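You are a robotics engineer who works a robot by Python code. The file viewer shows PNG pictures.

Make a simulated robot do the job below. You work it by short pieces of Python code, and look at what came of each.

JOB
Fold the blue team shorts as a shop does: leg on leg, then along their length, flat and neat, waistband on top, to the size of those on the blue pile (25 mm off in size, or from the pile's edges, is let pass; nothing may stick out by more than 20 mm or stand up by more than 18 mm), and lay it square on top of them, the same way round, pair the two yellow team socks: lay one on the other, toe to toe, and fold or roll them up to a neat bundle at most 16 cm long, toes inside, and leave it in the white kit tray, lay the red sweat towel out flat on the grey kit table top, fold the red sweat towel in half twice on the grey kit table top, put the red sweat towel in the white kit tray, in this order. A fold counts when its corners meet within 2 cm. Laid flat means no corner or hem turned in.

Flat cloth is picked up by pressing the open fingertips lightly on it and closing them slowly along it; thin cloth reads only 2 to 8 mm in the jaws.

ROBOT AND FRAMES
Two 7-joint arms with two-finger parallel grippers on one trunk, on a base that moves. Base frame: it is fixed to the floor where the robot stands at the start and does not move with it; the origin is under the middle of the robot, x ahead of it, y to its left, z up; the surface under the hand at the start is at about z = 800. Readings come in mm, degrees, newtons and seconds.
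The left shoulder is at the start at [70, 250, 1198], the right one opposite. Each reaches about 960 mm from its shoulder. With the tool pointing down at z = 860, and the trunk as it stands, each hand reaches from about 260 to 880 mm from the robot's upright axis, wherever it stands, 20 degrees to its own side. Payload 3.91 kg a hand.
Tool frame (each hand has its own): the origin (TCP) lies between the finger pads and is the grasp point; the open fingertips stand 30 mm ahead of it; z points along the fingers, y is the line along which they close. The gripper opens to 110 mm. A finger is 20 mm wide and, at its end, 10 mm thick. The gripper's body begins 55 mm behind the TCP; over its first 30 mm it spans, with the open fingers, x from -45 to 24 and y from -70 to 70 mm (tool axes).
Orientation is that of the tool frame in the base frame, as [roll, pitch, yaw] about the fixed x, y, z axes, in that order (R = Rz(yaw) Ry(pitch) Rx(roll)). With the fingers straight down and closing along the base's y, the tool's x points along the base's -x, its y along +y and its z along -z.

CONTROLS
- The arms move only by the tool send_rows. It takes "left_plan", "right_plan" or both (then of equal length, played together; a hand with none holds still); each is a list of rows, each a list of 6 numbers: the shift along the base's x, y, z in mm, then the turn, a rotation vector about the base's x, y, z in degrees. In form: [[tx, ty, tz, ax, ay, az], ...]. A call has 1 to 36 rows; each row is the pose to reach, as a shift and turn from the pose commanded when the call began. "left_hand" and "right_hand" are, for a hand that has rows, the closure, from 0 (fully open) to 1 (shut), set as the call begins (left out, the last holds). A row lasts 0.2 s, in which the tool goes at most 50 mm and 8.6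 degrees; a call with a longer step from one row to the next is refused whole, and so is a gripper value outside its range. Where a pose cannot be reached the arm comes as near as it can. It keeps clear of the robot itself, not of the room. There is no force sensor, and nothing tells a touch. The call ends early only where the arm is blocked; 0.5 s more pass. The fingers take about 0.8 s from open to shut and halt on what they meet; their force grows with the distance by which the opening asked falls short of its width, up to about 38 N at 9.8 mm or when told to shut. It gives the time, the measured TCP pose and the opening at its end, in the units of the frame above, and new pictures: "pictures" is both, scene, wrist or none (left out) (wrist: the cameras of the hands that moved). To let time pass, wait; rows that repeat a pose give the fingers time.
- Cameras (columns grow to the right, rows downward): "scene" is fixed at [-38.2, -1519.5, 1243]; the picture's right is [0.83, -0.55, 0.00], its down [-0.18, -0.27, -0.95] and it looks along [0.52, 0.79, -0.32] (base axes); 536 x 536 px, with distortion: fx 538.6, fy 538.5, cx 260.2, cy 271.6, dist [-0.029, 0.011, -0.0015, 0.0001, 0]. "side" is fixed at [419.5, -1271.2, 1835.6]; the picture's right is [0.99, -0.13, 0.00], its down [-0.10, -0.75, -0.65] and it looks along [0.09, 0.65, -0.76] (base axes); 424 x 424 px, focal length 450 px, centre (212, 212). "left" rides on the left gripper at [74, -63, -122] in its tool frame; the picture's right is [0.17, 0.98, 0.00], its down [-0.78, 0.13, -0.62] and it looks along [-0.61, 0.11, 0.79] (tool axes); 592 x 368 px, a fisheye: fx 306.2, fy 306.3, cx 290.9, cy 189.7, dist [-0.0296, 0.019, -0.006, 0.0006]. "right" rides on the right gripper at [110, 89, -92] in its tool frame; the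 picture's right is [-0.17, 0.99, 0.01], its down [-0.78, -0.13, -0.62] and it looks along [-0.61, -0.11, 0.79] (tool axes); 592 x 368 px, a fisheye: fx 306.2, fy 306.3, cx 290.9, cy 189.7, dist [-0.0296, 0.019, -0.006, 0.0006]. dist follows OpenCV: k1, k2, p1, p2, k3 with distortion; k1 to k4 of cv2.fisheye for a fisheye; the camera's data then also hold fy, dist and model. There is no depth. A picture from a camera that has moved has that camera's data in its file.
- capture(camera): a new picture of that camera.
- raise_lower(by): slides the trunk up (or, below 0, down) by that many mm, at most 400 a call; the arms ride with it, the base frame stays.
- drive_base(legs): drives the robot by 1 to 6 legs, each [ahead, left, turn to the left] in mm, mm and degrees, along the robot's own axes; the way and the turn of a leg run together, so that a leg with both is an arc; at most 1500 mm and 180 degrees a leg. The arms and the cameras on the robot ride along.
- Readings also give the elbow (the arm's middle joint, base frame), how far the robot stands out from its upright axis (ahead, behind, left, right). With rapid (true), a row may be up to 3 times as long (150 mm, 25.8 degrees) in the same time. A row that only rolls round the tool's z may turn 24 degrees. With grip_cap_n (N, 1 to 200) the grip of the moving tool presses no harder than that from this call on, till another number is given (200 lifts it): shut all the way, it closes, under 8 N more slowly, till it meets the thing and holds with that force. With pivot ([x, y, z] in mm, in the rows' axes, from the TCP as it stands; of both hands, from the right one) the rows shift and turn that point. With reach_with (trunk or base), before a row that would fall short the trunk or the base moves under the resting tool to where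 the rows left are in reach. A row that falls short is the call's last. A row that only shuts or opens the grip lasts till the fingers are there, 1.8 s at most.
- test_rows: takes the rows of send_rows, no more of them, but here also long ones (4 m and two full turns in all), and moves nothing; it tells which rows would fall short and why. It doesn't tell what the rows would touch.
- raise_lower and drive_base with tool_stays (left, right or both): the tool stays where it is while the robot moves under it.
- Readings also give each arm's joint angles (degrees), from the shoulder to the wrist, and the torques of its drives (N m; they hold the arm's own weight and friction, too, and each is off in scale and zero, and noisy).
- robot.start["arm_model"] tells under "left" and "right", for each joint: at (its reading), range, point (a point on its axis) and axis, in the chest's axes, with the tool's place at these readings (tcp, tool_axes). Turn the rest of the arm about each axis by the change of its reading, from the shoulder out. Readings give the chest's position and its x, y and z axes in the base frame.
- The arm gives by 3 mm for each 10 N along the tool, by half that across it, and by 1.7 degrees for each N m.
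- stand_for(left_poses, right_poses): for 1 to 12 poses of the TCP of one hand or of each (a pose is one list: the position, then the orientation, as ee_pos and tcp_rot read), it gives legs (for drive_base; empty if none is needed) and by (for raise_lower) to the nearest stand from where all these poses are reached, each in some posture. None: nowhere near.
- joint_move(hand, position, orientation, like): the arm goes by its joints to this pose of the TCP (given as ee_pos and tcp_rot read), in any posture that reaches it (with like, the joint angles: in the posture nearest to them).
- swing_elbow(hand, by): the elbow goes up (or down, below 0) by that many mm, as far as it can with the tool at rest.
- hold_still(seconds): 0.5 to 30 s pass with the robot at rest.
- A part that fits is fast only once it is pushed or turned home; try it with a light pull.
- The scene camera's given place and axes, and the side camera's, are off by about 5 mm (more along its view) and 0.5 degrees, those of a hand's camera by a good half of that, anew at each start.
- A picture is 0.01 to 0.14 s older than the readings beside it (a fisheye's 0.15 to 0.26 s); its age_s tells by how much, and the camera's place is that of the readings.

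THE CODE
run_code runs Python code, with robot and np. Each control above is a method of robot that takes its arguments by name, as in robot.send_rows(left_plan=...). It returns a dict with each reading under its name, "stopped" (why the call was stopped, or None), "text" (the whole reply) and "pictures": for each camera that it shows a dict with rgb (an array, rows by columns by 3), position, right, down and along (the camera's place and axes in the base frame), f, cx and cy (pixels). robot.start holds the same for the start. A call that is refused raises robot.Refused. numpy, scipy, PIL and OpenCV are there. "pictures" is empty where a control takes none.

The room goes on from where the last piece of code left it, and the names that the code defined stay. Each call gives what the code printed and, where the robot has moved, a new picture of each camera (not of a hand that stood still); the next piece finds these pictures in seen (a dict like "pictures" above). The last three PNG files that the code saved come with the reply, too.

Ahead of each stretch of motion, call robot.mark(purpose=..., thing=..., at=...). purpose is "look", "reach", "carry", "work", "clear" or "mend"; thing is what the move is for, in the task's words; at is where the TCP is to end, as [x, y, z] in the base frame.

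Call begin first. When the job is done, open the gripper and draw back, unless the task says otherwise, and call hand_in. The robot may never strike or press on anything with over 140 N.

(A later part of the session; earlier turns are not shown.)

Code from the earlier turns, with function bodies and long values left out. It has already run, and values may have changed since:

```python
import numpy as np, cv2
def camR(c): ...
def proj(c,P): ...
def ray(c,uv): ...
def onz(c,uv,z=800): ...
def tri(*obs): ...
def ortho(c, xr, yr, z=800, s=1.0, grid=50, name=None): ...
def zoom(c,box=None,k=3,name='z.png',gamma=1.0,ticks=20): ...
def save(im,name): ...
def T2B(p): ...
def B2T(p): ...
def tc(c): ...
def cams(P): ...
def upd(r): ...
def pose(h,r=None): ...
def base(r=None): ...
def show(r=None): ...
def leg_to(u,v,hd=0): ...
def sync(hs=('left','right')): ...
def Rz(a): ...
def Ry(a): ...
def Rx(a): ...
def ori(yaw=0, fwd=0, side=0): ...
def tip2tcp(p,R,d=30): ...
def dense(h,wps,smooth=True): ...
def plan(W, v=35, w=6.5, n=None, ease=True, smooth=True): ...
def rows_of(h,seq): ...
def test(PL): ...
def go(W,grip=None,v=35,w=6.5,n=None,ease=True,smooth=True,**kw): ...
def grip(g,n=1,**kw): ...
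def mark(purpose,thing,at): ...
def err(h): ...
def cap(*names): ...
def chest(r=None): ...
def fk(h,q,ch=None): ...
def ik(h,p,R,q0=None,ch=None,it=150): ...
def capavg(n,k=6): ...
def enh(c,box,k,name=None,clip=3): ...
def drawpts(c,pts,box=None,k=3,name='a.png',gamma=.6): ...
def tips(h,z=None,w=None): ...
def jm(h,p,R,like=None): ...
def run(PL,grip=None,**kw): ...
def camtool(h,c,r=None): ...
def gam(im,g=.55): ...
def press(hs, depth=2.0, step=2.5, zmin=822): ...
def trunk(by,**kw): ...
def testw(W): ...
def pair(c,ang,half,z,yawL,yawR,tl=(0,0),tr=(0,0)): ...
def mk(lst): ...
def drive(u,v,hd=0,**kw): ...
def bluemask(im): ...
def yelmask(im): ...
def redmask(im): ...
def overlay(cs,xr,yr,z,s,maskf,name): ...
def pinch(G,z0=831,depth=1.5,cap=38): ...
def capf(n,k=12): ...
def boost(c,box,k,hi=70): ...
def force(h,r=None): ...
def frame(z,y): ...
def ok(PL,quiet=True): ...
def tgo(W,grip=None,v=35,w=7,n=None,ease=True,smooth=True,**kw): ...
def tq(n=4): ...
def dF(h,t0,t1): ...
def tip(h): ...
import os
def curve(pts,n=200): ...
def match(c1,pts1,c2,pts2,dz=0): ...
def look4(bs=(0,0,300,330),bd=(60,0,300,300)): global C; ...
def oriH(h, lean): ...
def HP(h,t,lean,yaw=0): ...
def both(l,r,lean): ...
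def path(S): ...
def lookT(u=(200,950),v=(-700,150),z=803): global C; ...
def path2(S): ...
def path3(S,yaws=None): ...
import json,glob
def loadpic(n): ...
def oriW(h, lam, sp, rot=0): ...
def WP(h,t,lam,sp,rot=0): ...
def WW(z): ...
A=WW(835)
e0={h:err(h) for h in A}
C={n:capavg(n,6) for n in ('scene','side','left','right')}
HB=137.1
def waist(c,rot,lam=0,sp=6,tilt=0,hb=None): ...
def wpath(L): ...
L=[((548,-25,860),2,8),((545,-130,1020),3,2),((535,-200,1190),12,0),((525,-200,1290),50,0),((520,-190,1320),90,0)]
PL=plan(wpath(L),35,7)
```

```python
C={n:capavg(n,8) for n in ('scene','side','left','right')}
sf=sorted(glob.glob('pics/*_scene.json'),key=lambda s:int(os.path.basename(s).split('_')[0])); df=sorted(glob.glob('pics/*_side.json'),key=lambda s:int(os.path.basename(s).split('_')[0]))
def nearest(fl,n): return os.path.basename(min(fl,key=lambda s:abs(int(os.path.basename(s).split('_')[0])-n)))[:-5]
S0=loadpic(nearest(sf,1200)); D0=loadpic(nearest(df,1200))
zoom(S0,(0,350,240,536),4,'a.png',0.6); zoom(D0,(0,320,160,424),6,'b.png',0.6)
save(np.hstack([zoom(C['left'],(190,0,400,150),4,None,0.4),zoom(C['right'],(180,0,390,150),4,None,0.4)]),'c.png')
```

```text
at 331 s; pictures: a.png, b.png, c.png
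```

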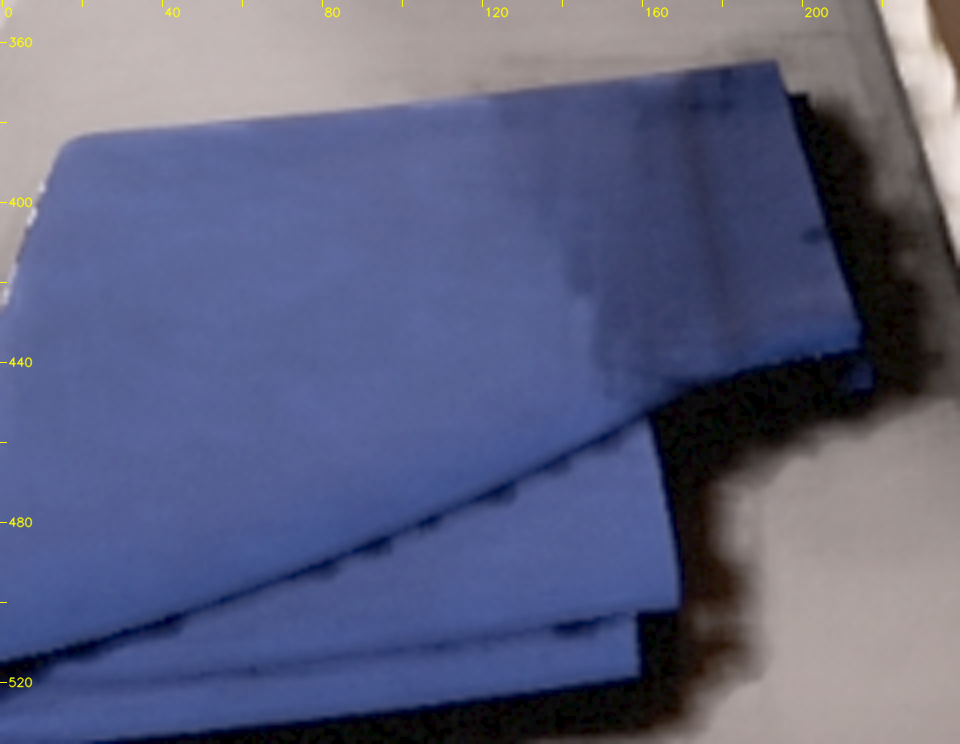

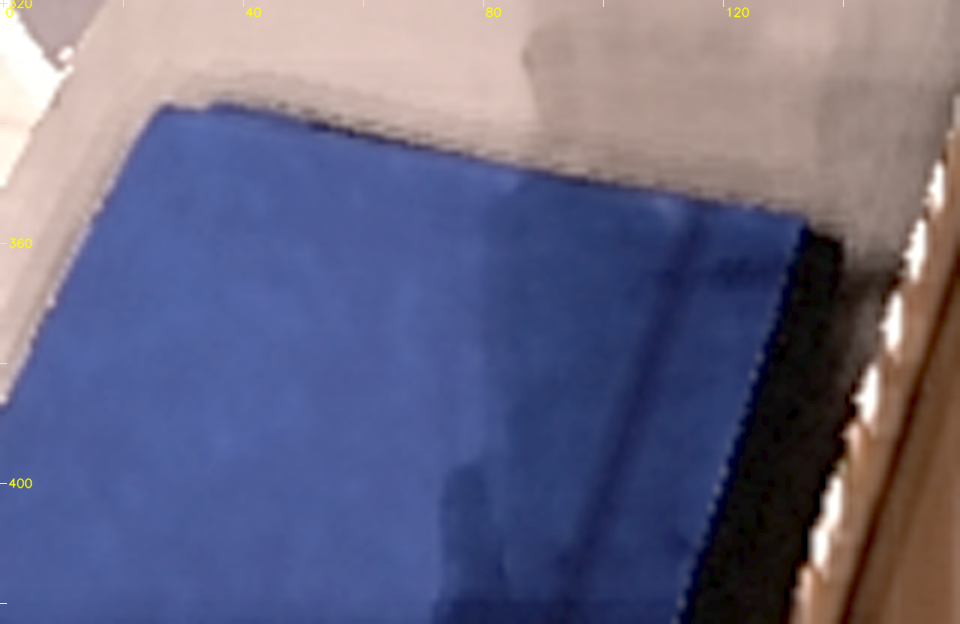

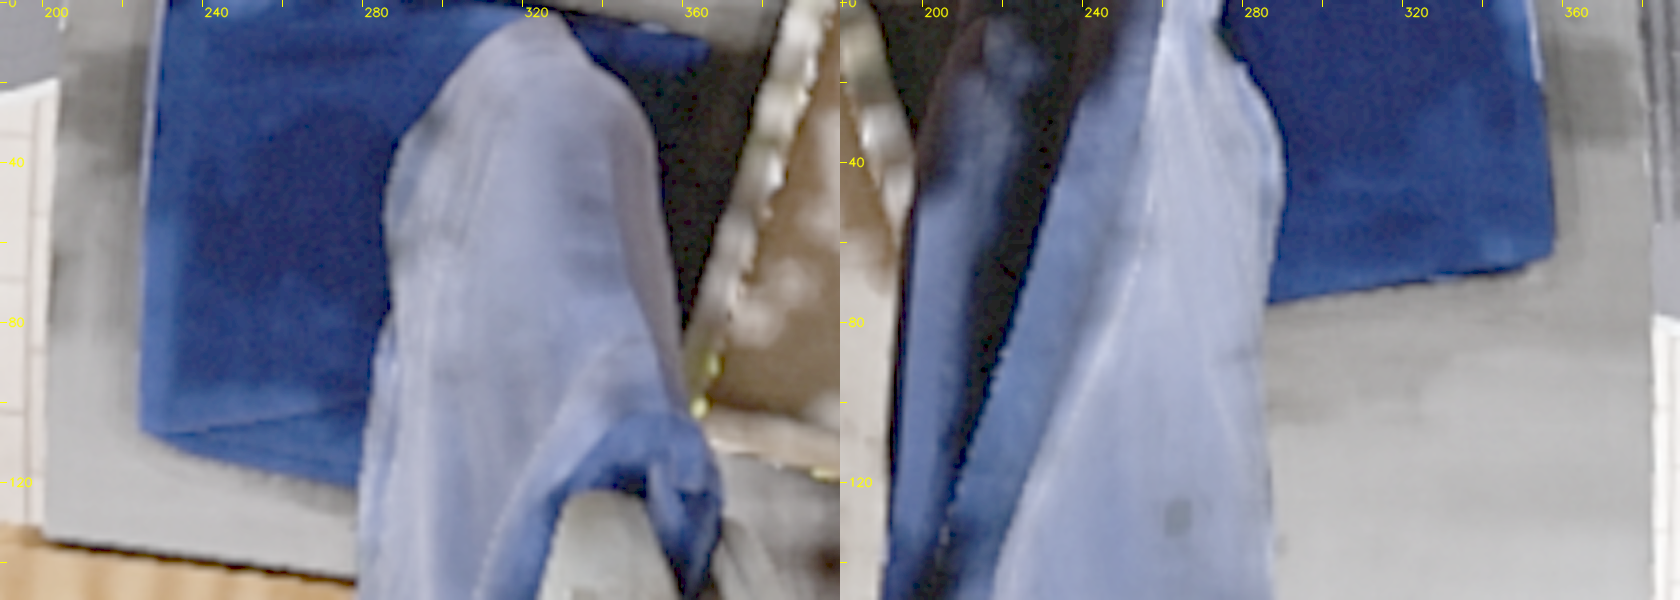

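```python
print('far-left top',tri((S0,(194,365)),(D0,(133.5,355.5))),tri((D0,(133.5,355.5)),(C['left'],(367,9))))
print('near-left',tri((D0,(27,337)),(C['right'],(358,63))),tri((S0,(17,384)),(C['right'],(353,65))))
for z in (820,830): print(z,'near-right',onz(C['left'],np.array([[225,107.],[280,121],[230,5]]),z).round(0),onz(C['right'],np.array([[358,63.],[288,75],[351,5]]),z).round(0))
for z in (828,836): print(z,onz(S0,np.array([[194,365.],[215,437],[169,501],[159,519],[0,515],[17,384]]),z).round(0))
print('inner hem',tri((C['side'],(102,352)),(C['left'],(335,12))),tri((C['side'],(102,352)),(C['left'],(352,35))))
zoom(C['side'],(0,280,150,424),6,'a.png',0.3); zoom(C['scene'],(80,330,230,470),6,'b.png',0.3)
```

```text
far-left top (array([ 562.6, -670.6,  827.3]), [0.1, 0.1]) (array([ 568.3, -665.4,  829.6]), [7.9, 7.9])
near-left (array([ 293.3, -681.3,  813.3]), [2.8, 2.8]) (array([ 306. , -691.6,  838.6]), [3.0, 3.0])
820 near-right [[ 308. -957.  820.]
 [ 446. -974.  820.]
 [ 297. -706.  820.]] [[ 295. -687.  820.]
 [ 445. -680.  820.]
 [ 298. -815.  820.]]
830 near-right [[ 309. -951.  830.]
 [ 445. -968.  830.]
 [ 299. -704.  830.]] [[ 297. -691.  830.]
 [ 444. -684.  830.]
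 [ 300. -817.  830.]]
828 [[ 563. -672.  828.]
 [ 567. -866.  828.]
 [ 502. -966.  828.]
 [ 490. -990.  828.]
 [ 330. -949.  828.]
 [ 298. -672.  828.]]
836 [[ 561. -687.  836.]
 [ 565. -877.  836.]
 [ 502. -975.  836.]
 [ 490. -999.  836.]
 [ 333. -958.  836.]
 [ 302. -687.  836.]]
inner hem (array([ 502.6, -684.2,  855.2]), [6.8, 6.8]) (array([ 529.2, -709.6,  928.8]), [8.8, 8.8])
at 331 s; pictures: a.png, b.png
```

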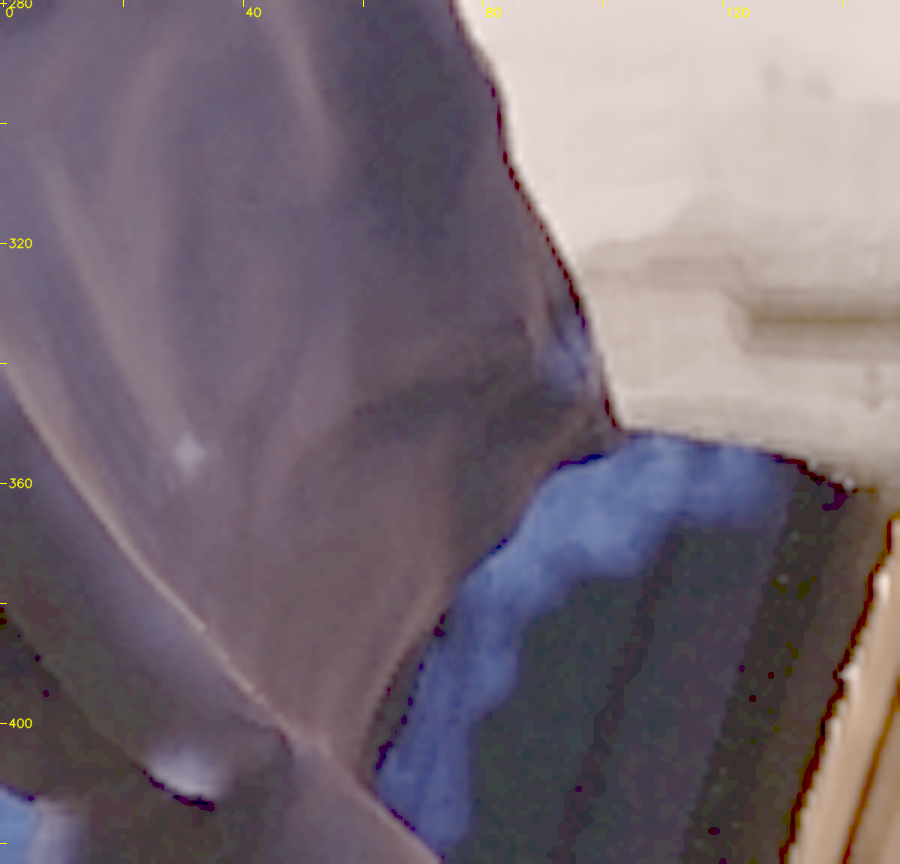

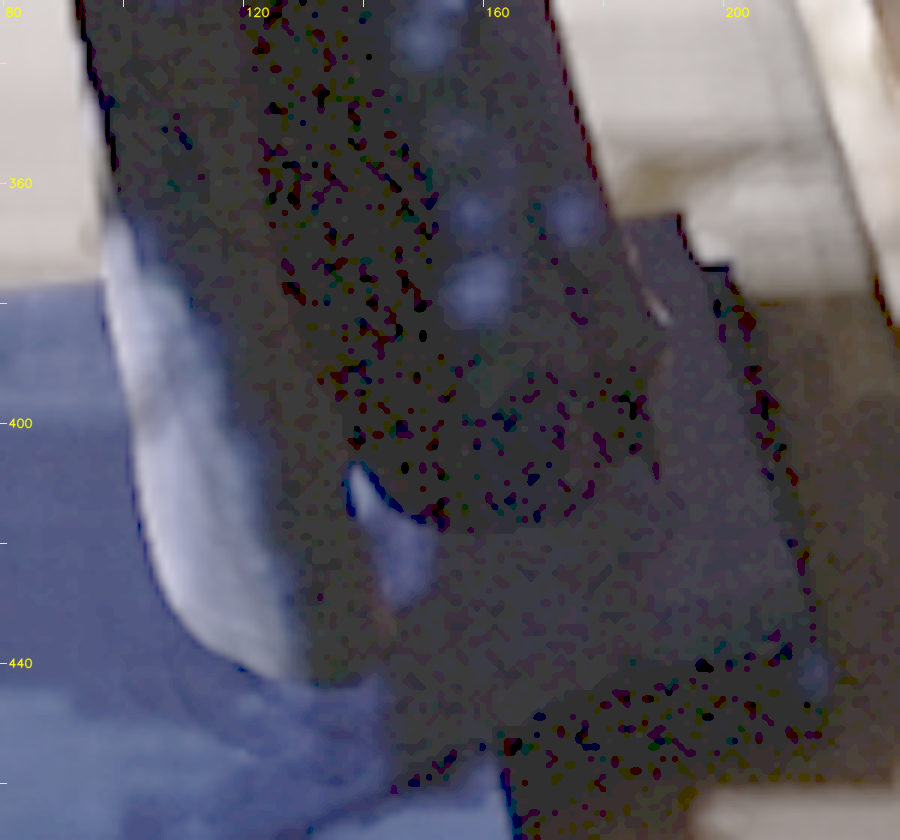

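```python
sync()
print(tip('left'),tip('right'))
RO=92.3
L1=[((505,-790,1322),RO,0),((545,-800,1308),RO,0)]
L2=[((490,-797,1265),RO,-3),((390,-785,1182),RO,-14),((278,-772,1084),RO,-27)]
L3=[((320,-769,1045),RO,-28),((430,-765,937),RO,-34),((515,-761,866),RO,-39),((543,-760,848),RO,-40)]
print(ok(plan(wpath(L1+L2))), ok(plan(wpath(L1+L2+L3))))
cp,cR=chest()
for dz in (0,-120):
  Wd=wpath(L2[-1:]+L3)
  for h in Wd: print(dz,h,[(lambda x:(x[0].round(0).tolist(),round(x[1],1)))(ik(h,*w,ch=(cp+[0,0,dz],cR))) for w in Wd[h]][::2])
```

```text
[ 460.  -683.4 1320.3] [ 461.  -820.4 1320.3]
25 rows: left hand would fall short: row 25 (row 25: the arm is stretched; short by 7.0 mm and 0.0 degrees; the last pose is in reach with the trunk moved by -50.0 mm; with reach_with the robot looks for a place from which the rows are in reach)
True False
0 left [([79.0, 12.0, -94.0, 114.0, 102.0, -76.0, 13.0], np.float64(0.0)), ([66.0, 9.0, -94.0, 76.0, 103.0, -84.0, -21.0], np.float64(0.0)), ([61.0, -21.0, -86.0, 2.0, 97.0, -97.0, -64.0], np.float64(7.6))]
0 right [([80.0, 59.0, -96.0, 133.0, 104.0, -86.0, -19.0], np.float64(0.0)), ([69.0, 41.0, -98.0, 91.0, 103.0, -87.0, -42.0], np.float64(0.0)), ([64.0, 18.0, -97.0, 43.0, 105.0, -96.0, -67.0], np.float64(0.0))]
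-120 left [([91.0, 12.0, -86.0, 116.0, 117.0, -80.0, 16.0], np.float64(0.0)), ([77.0, 11.0, -93.0, 85.0, 113.0, -86.0, -14.0], np.float64(0.0)), ([71.0, -3.0, -93.0, 42.0, 112.0, -97.0, -41.0], np.float64(0.0))]
-120 right [([100.0, 60.0, -96.0, 135.0, 123.0, -91.0, -16.0], np.float64(0.0)), ([84.0, 44.0, -101.0, 100.0, 114.0, -91.0, -37.0], np.float64(0.0)), ([76.0, 26.0, -103.0, 62.0, 115.0, -98.0, -56.0], np.float64(0.0))]
at 331 s; pictures: scene, side
```

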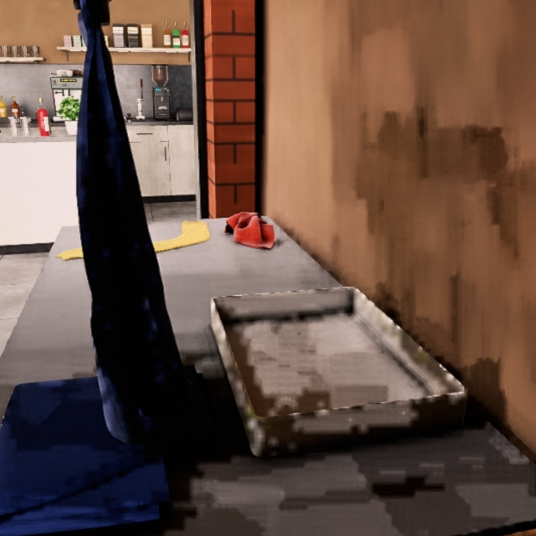

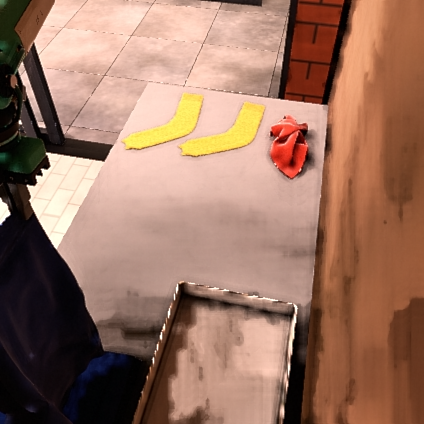

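```python
mark('carry','blue team shorts (legs onto the pile)',(290,-772,1110))
L1=[((505,-785,1324),RO,0),((535,-800,1318),RO,0)]
L2=[((485,-797,1268),RO,-3),((388,-785,1182),RO,-14),((282,-772,1086),RO,-27)]
tgo(wpath(L1),v=22); tgo(wpath(L2),v=26); show()
def lookP():
    global C
    C={n:capavg(n,8) for n in ('scene','side','left','right')}
    zoom(C['scene'],(0,300,260,536),4,'a.png',0.4)
    save(gam(np.hstack([ortho(C[n],(250,620),(-1010,-630),835,1.4,50,None) for n in ('side','left','right')]),0.4),'b.png')
    save(np.vstack([gam(C['left']['rgb'],0.45),gam(C['right']['rgb'],0.45)]),'c.png')
lookP()
```

```text
t 337.6 stopped None base [ -23.5 -627.2   -0.1] chest z 1368.2
  left p [ 292.8 -700.3 1112.7] z [-0.44, -0.12, -0.89] y [0.89, 0.04, -0.45] w 5.5 q [97.0, 9.0, -110.0, 114.0, 116.0, -58.0, 6.0] elb [442.0, -335.0, 1412.0]
  right p [ 298.  -844.6 1111.8] z [-0.46, 0.08, -0.89] y [-0.89, -0.03, 0.46] w 5.1 q [74.0, 59.0, -88.0, 133.0, 103.0, -90.0, -17.0] elb [262.0, -1209.0, 1307.0]
at 338 s; pictures: scene, right, left, side, a.png, b.png, c.png
```

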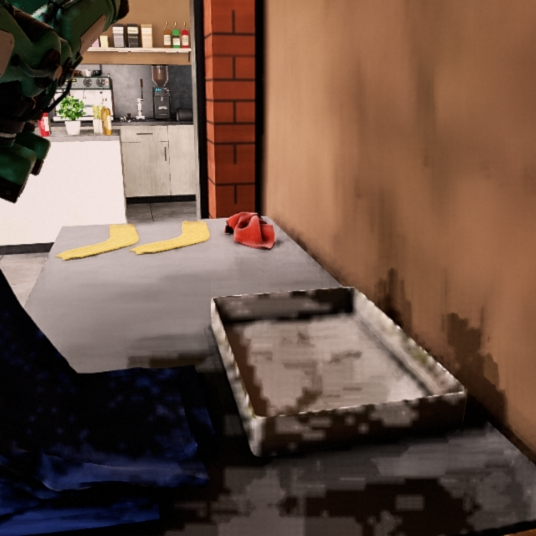

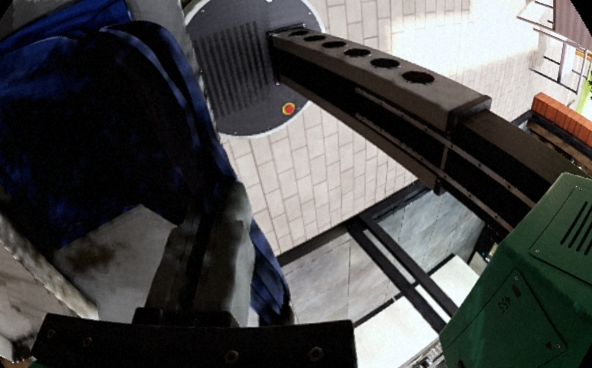

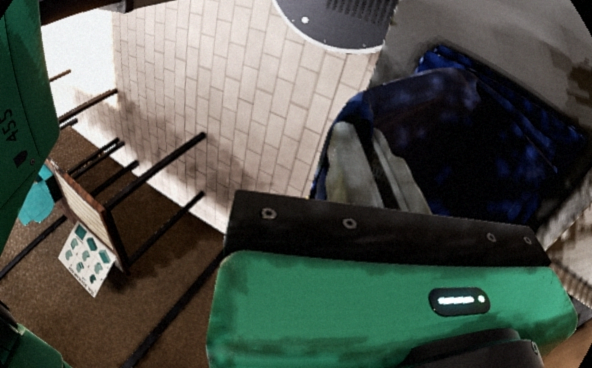

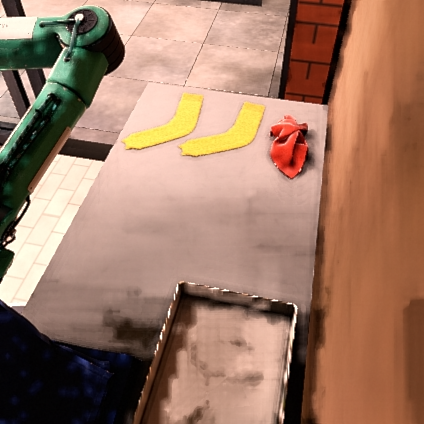

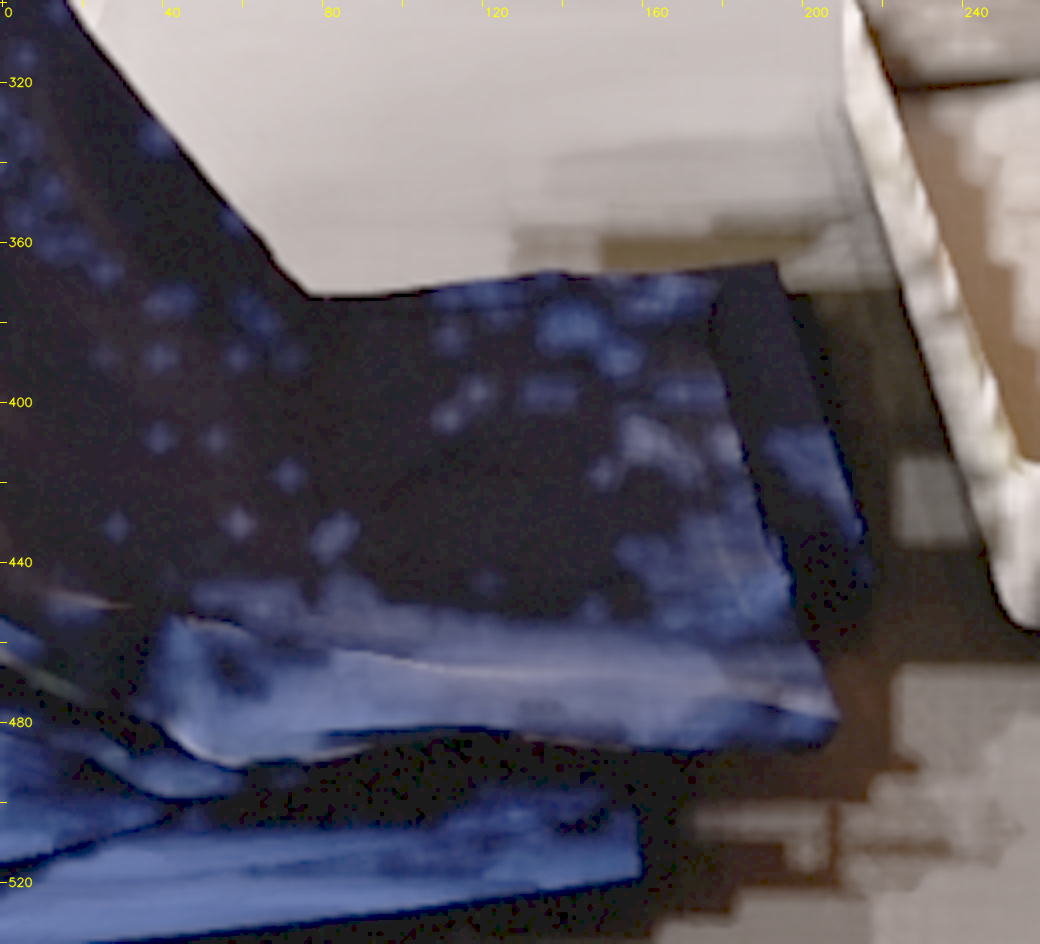

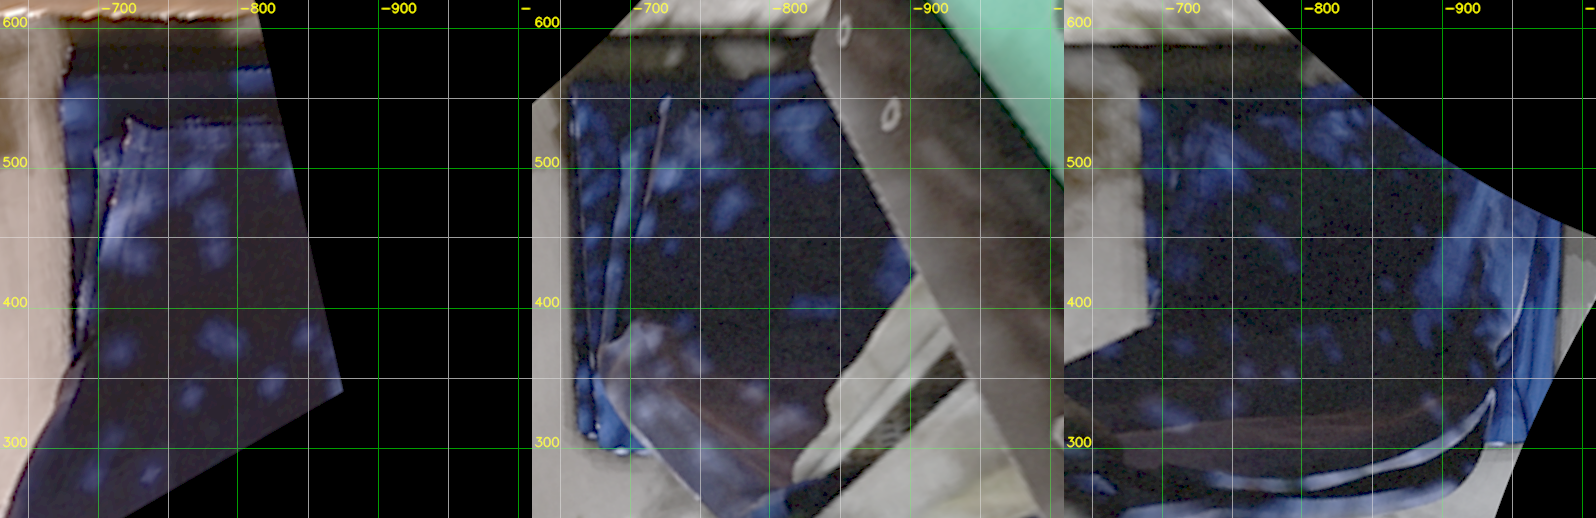

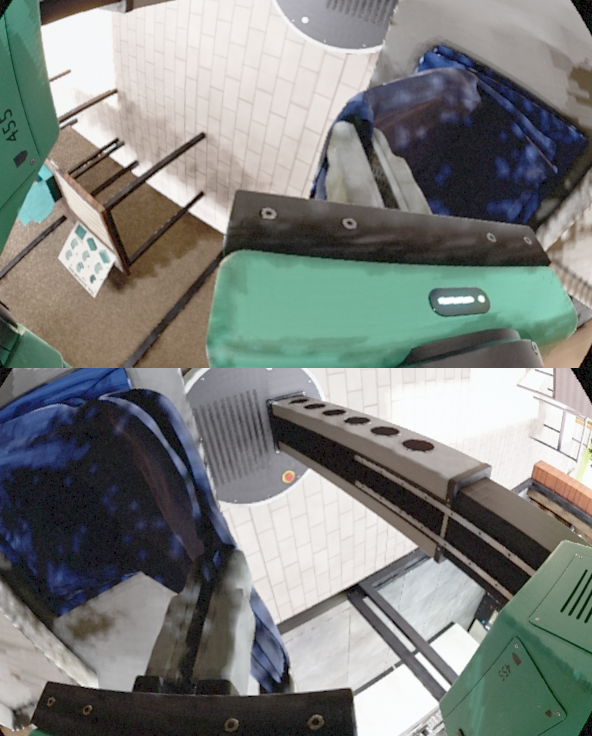

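```python
C={n:capavg(n,12) for n in ('scene','side','left','right')}
for z in (835,845,855): print(z,onz(C['scene'],np.array([[209,480.],[205,486],[178,372],[60,490],[55,499]]),z).round(0).tolist())
print('IA',tri((C['side'],(104.5,376)),(C['left'],(556,173))))
zoom(C['right'],(0,0,260,260),4,'a.png',0.35); zoom(C['left'],(340,20,592,250),4,'b.png',0.35); zoom(C['side'],(0,290,160,424),6,'c.png',0.35)
```

```text
835 [[547.0, -952.0, 835.0], [542.0, -960.0, 835.0], [535.0, -702.0, 835.0], [388.0, -932.0, 835.0], [384.0, -945.0, 835.0]]
845 [[546.0, -964.0, 845.0], [540.0, -972.0, 845.0], [534.0, -720.0, 845.0], [391.0, -944.0, 845.0], [387.0, -957.0, 845.0]]
855 [[544.0, -975.0, 855.0], [539.0, -984.0, 855.0], [533.0, -738.0, 855.0], [393.0, -957.0, 855.0], [390.0, -969.0, 855.0]]
IA (array([ 530. , -730.8,  858.2]), [10.6, 10.6])
at 338 s; pictures: a.png, b.png, c.png
```

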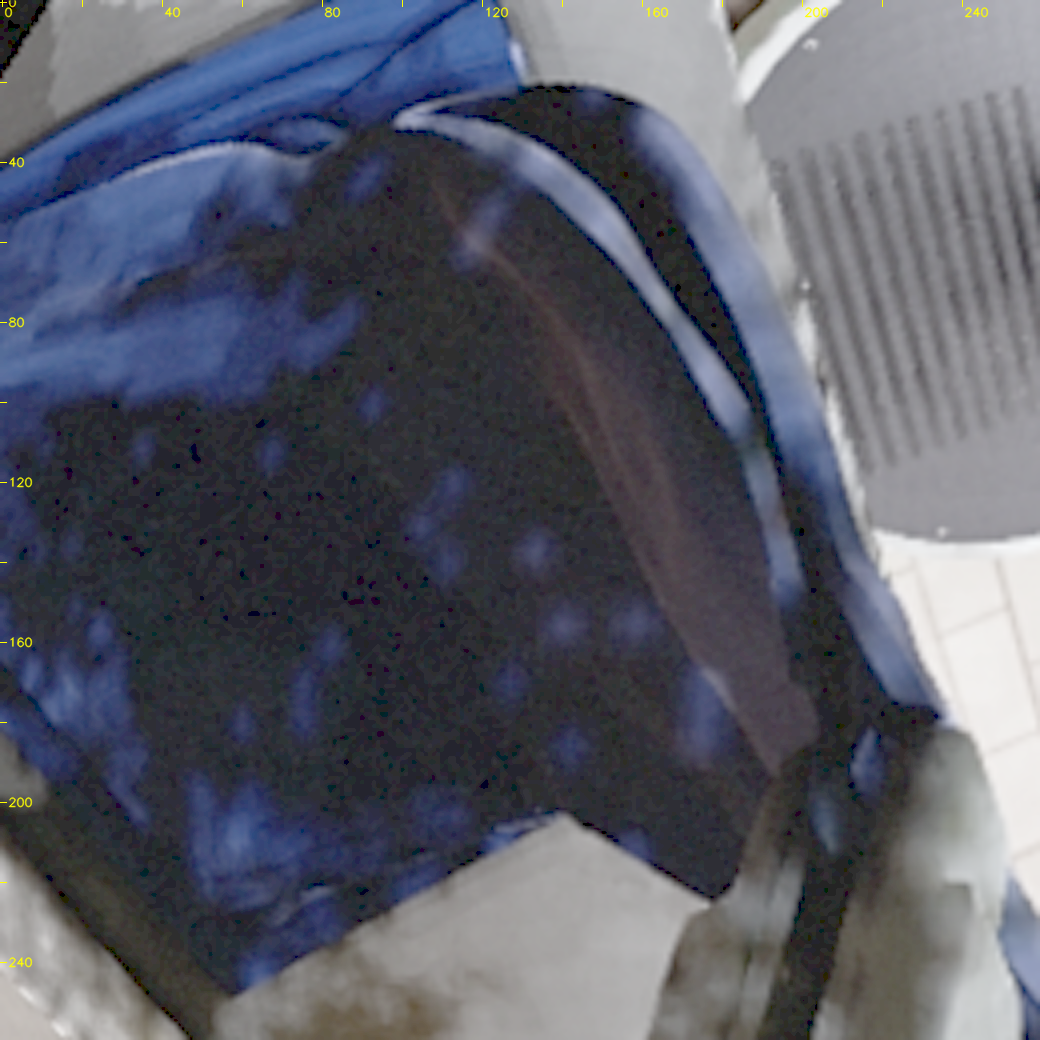

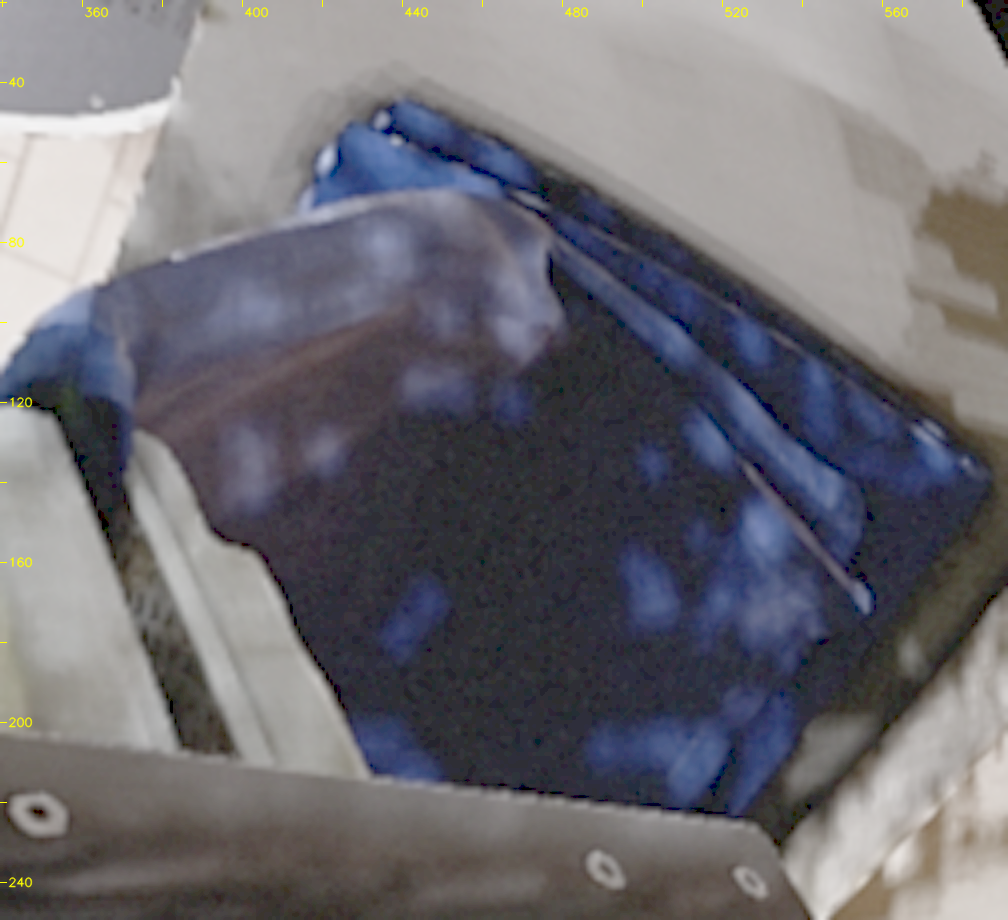

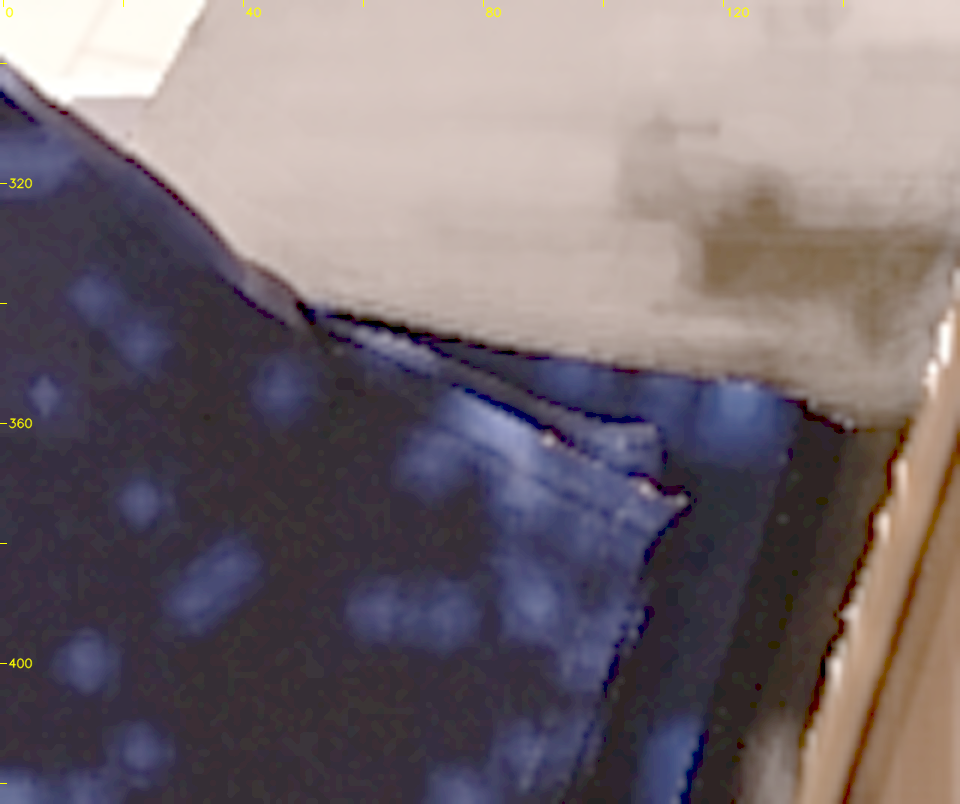

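```python
mark('work','blue team shorts (fold along their length)',(565,-760,872))
tgo(wpath([((250,-772,1084),RO,-33)]),v=15)
C1={n:capavg(n,4) for n in ('scene',)}; zoom(C1['scene'],(0,300,260,536),3,'a.png',0.4)
print(onz(C1['scene'],np.array([[185,480.]]),845))
tgo(wpath([((300,-770,1066),RO,-30),((350,-768,1016),RO,-31)]),v=25)
trunk(-110,tool_stays='both'); show()
C={n:capavg(n,8) for n in ('scene','side','left','right')}
zoom(C['scene'],(0,250,260,536),3,'b.png',0.4)
save(np.vstack([gam(C['left']['rgb'],0.4),gam(C['right']['rgb'],0.4)]),'c.png')
```

```text
[[ 520.6 -957.7  845. ]]
t 343.4 stopped None base [ -23.5 -627.2   -0.1] chest z 1258.1
  left p [ 362.4 -696.2 1042. ] z [-0.51, -0.13, -0.85] y [0.86, 0.03, -0.52] w 5.5 q [97.0, 12.0, -106.0, 104.0, 126.0, -69.0, -6.0] elb [438.0, -314.0, 1303.0]
  right p [ 368.6 -839.4 1041.9] z [-0.51, 0.08, -0.85] y [-0.86, -0.03, 0.51] w 5.1 q [80.0, 53.0, -86.0, 120.0, 113.0, -96.0, -22.0] elb [297.0, -1187.0, 1214.0]
at 343 s; pictures: scene, right, left, side, a.png, b.png, c.png
```

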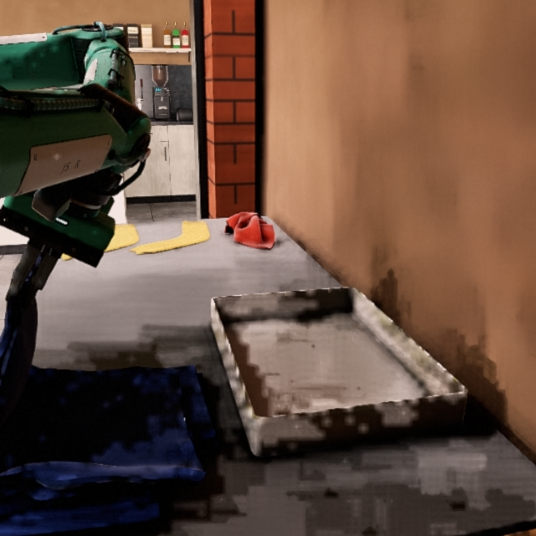

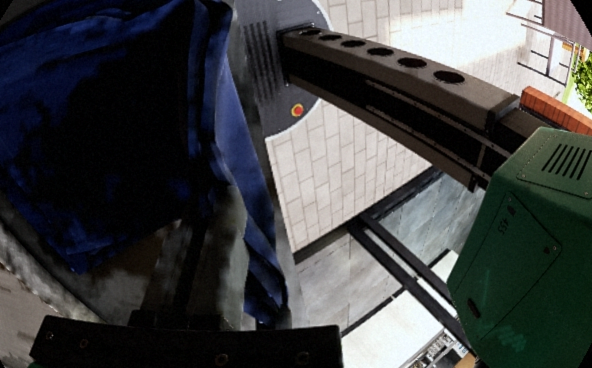

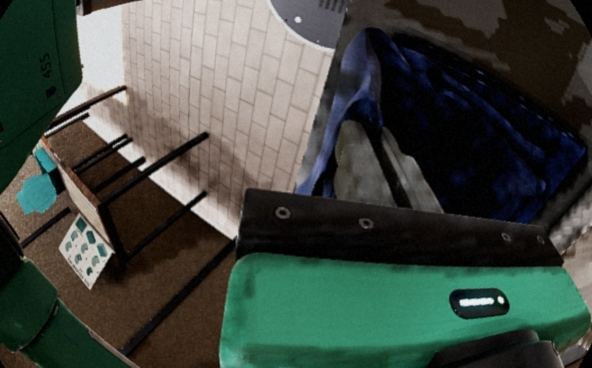

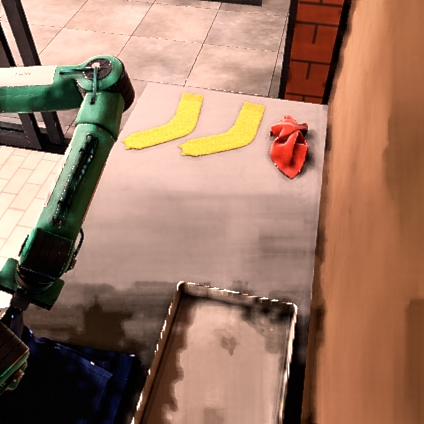

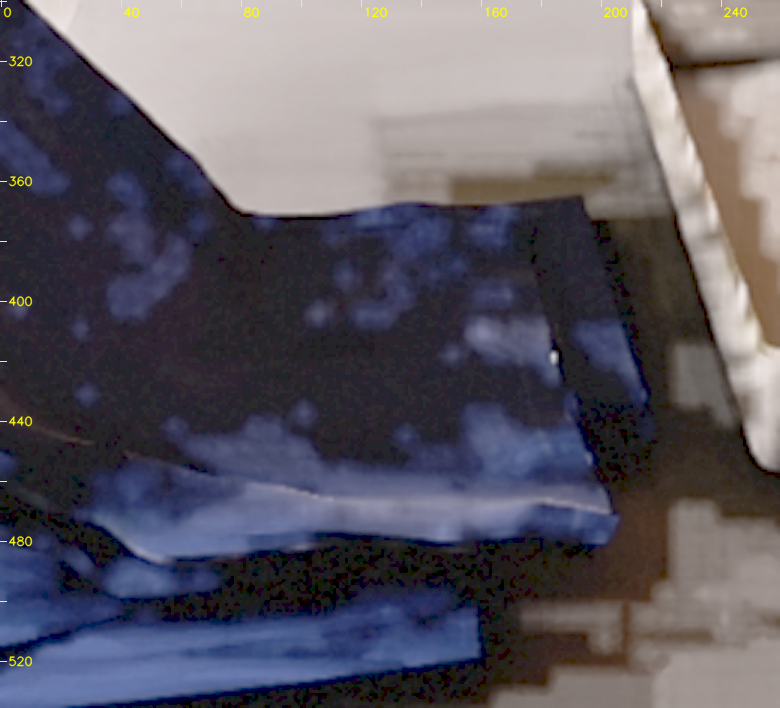

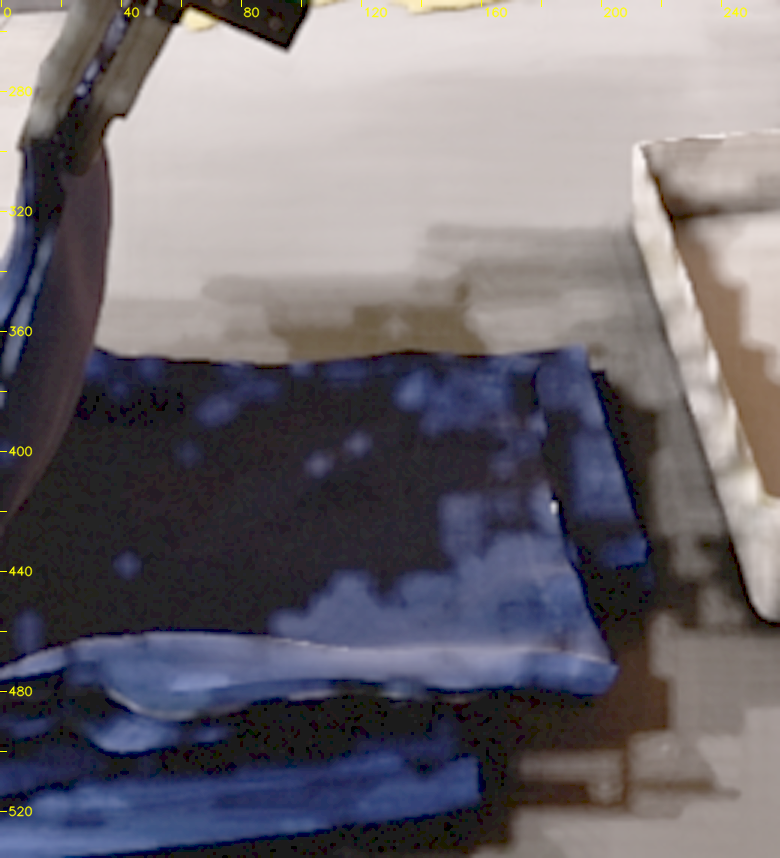

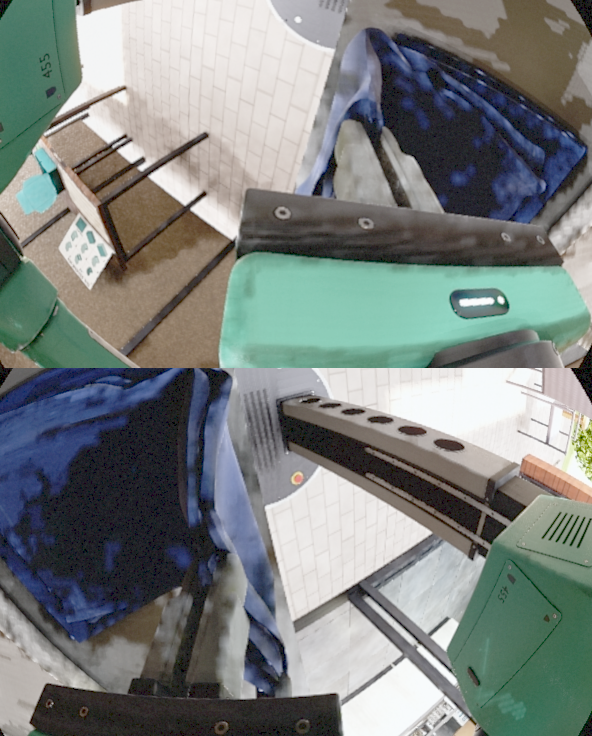

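```python
mark('mend','blue team shorts (draw the legs 40 mm nearer)',(250,-772,1145))
tgo(wpath([((290,-770,1078),RO,-32),((236,-770,1118),RO,-34)]),v=25)
def hem():
    global C
    C={n:capavg(n,6) for n in ('scene','side','left','right')}
    zoom(C['scene'],(0,300,260,536),4,'a.png',0.4); zoom(C['side'],(0,290,160,424),5,'b.png',0.35)
hem(); show()
```

```text
t 345.5 stopped None base [ -23.5 -627.2   -0.1] chest z 1258.4
  left p [ 249.8 -698.4 1142.8] z [-0.55, -0.13, -0.82] y [0.83, 0.04, -0.56] w 5.5 q [105.0, 12.0, -96.0, 119.0, 134.0, -66.0, 10.0] elb [427.0, -314.0, 1360.0]
  right p [ 255.3 -841.1 1142.2] z [-0.56, 0.08, -0.82] y [-0.83, -0.03, 0.56] w 5.1 q [88.0, 60.0, -79.0, 138.0, 131.0, -97.0, -7.0] elb [267.0, -1212.0, 1256.0]
at 346 s; pictures: scene, right, left, side, a.png, b.png
```

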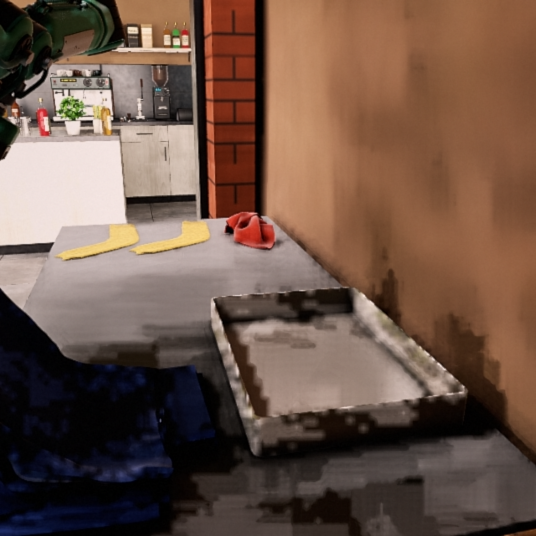

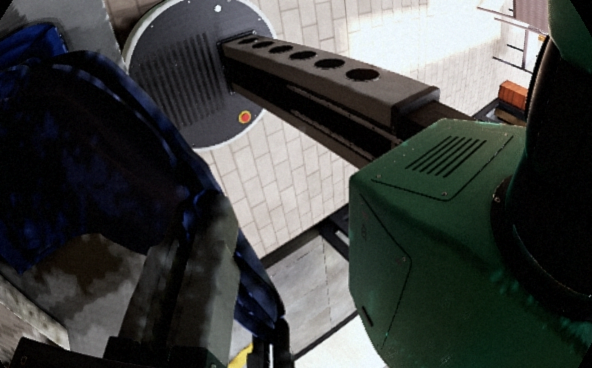

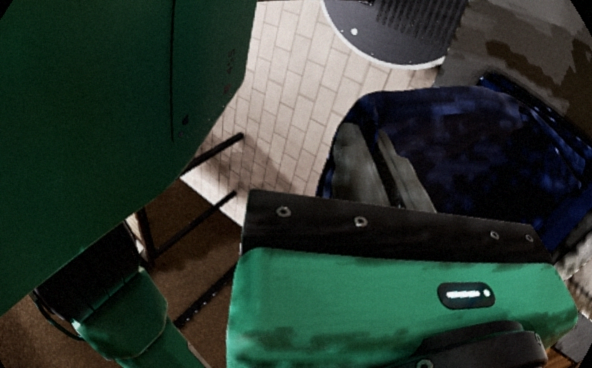

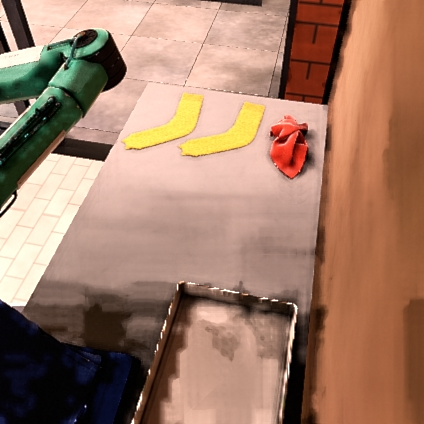

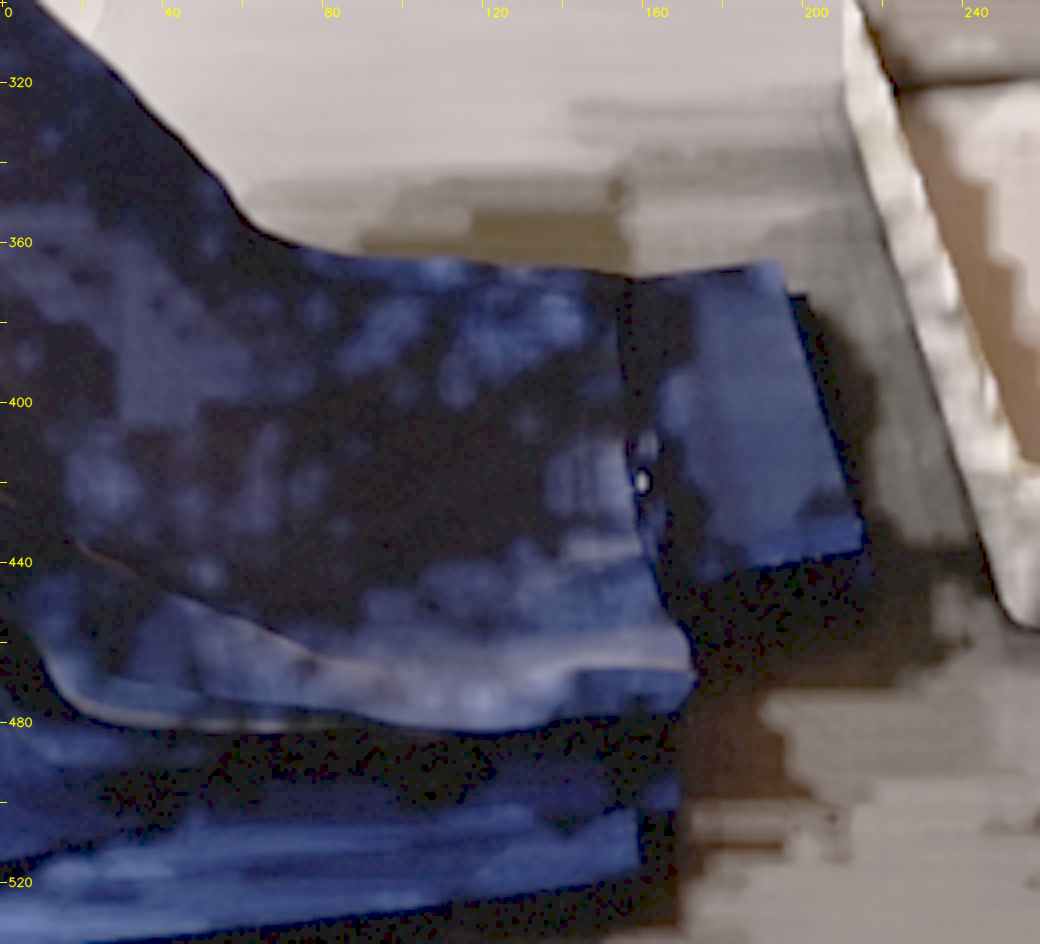

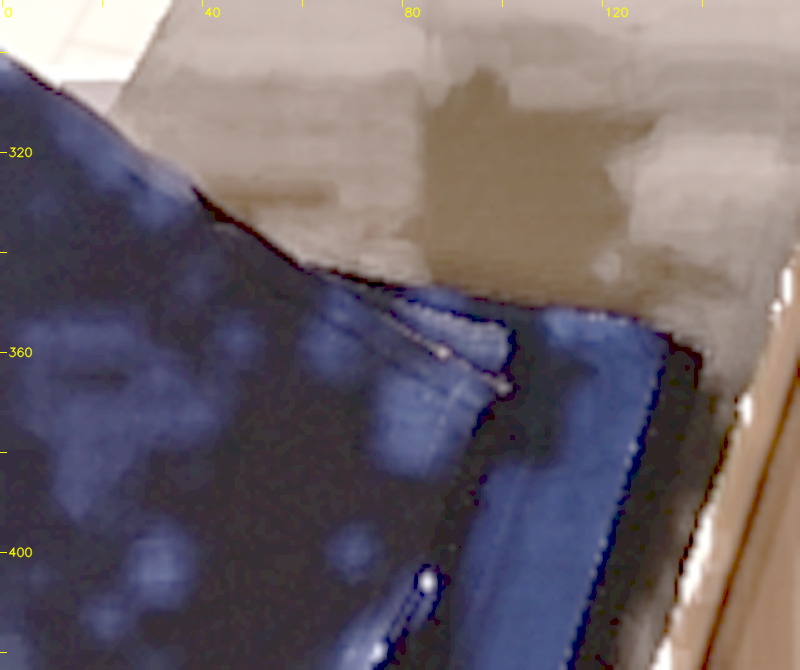

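```python
mark('work','blue team shorts (fold along their length)',(560,-760,872))
tgo(wpath([((285,-771,1075),RO,-32),((350,-768,1012),RO,-33),((430,-765,935),RO,-36),((505,-762,872),RO,-40)]),v=28); show()
def lookP():
    global C
    C={n:capavg(n,8) for n in ('scene','side','left','right')}
    zoom(C['scene'],(0,300,260,536),4,'a.png',0.4); zoom(C['side'],(0,290,160,424),5,'b.png',0.35)
    save(np.vstack([zoom(C['left'],None,2,None,0.4)[:560],zoom(C['right'],None,2,None,0.4)[:560]]),'c.png')
lookP()
```

```text
t 349.4 stopped None base [ -23.5 -627.2   -0.1] chest z 1258.3
  left p [ 521.  -690.7  894.7] z [-0.64, -0.13, -0.76] y [0.76, 0.03, -0.64] w 5.5 q [79.0, 2.0, -108.0, 58.0, 127.0, -86.0, -36.0] elb [437.0, -384.0, 1177.0]
  right p [ 526.  -833.1  894.2] z [-0.64, 0.08, -0.76] y [-0.77, -0.03, 0.64] w 5.1 q [71.0, 33.0, -91.0, 75.0, 108.0, -101.0, -48.0] elb [374.0, -1079.0, 1145.0]
at 349 s; pictures: scene, right, left, side, a.png, b.png, c.png
```

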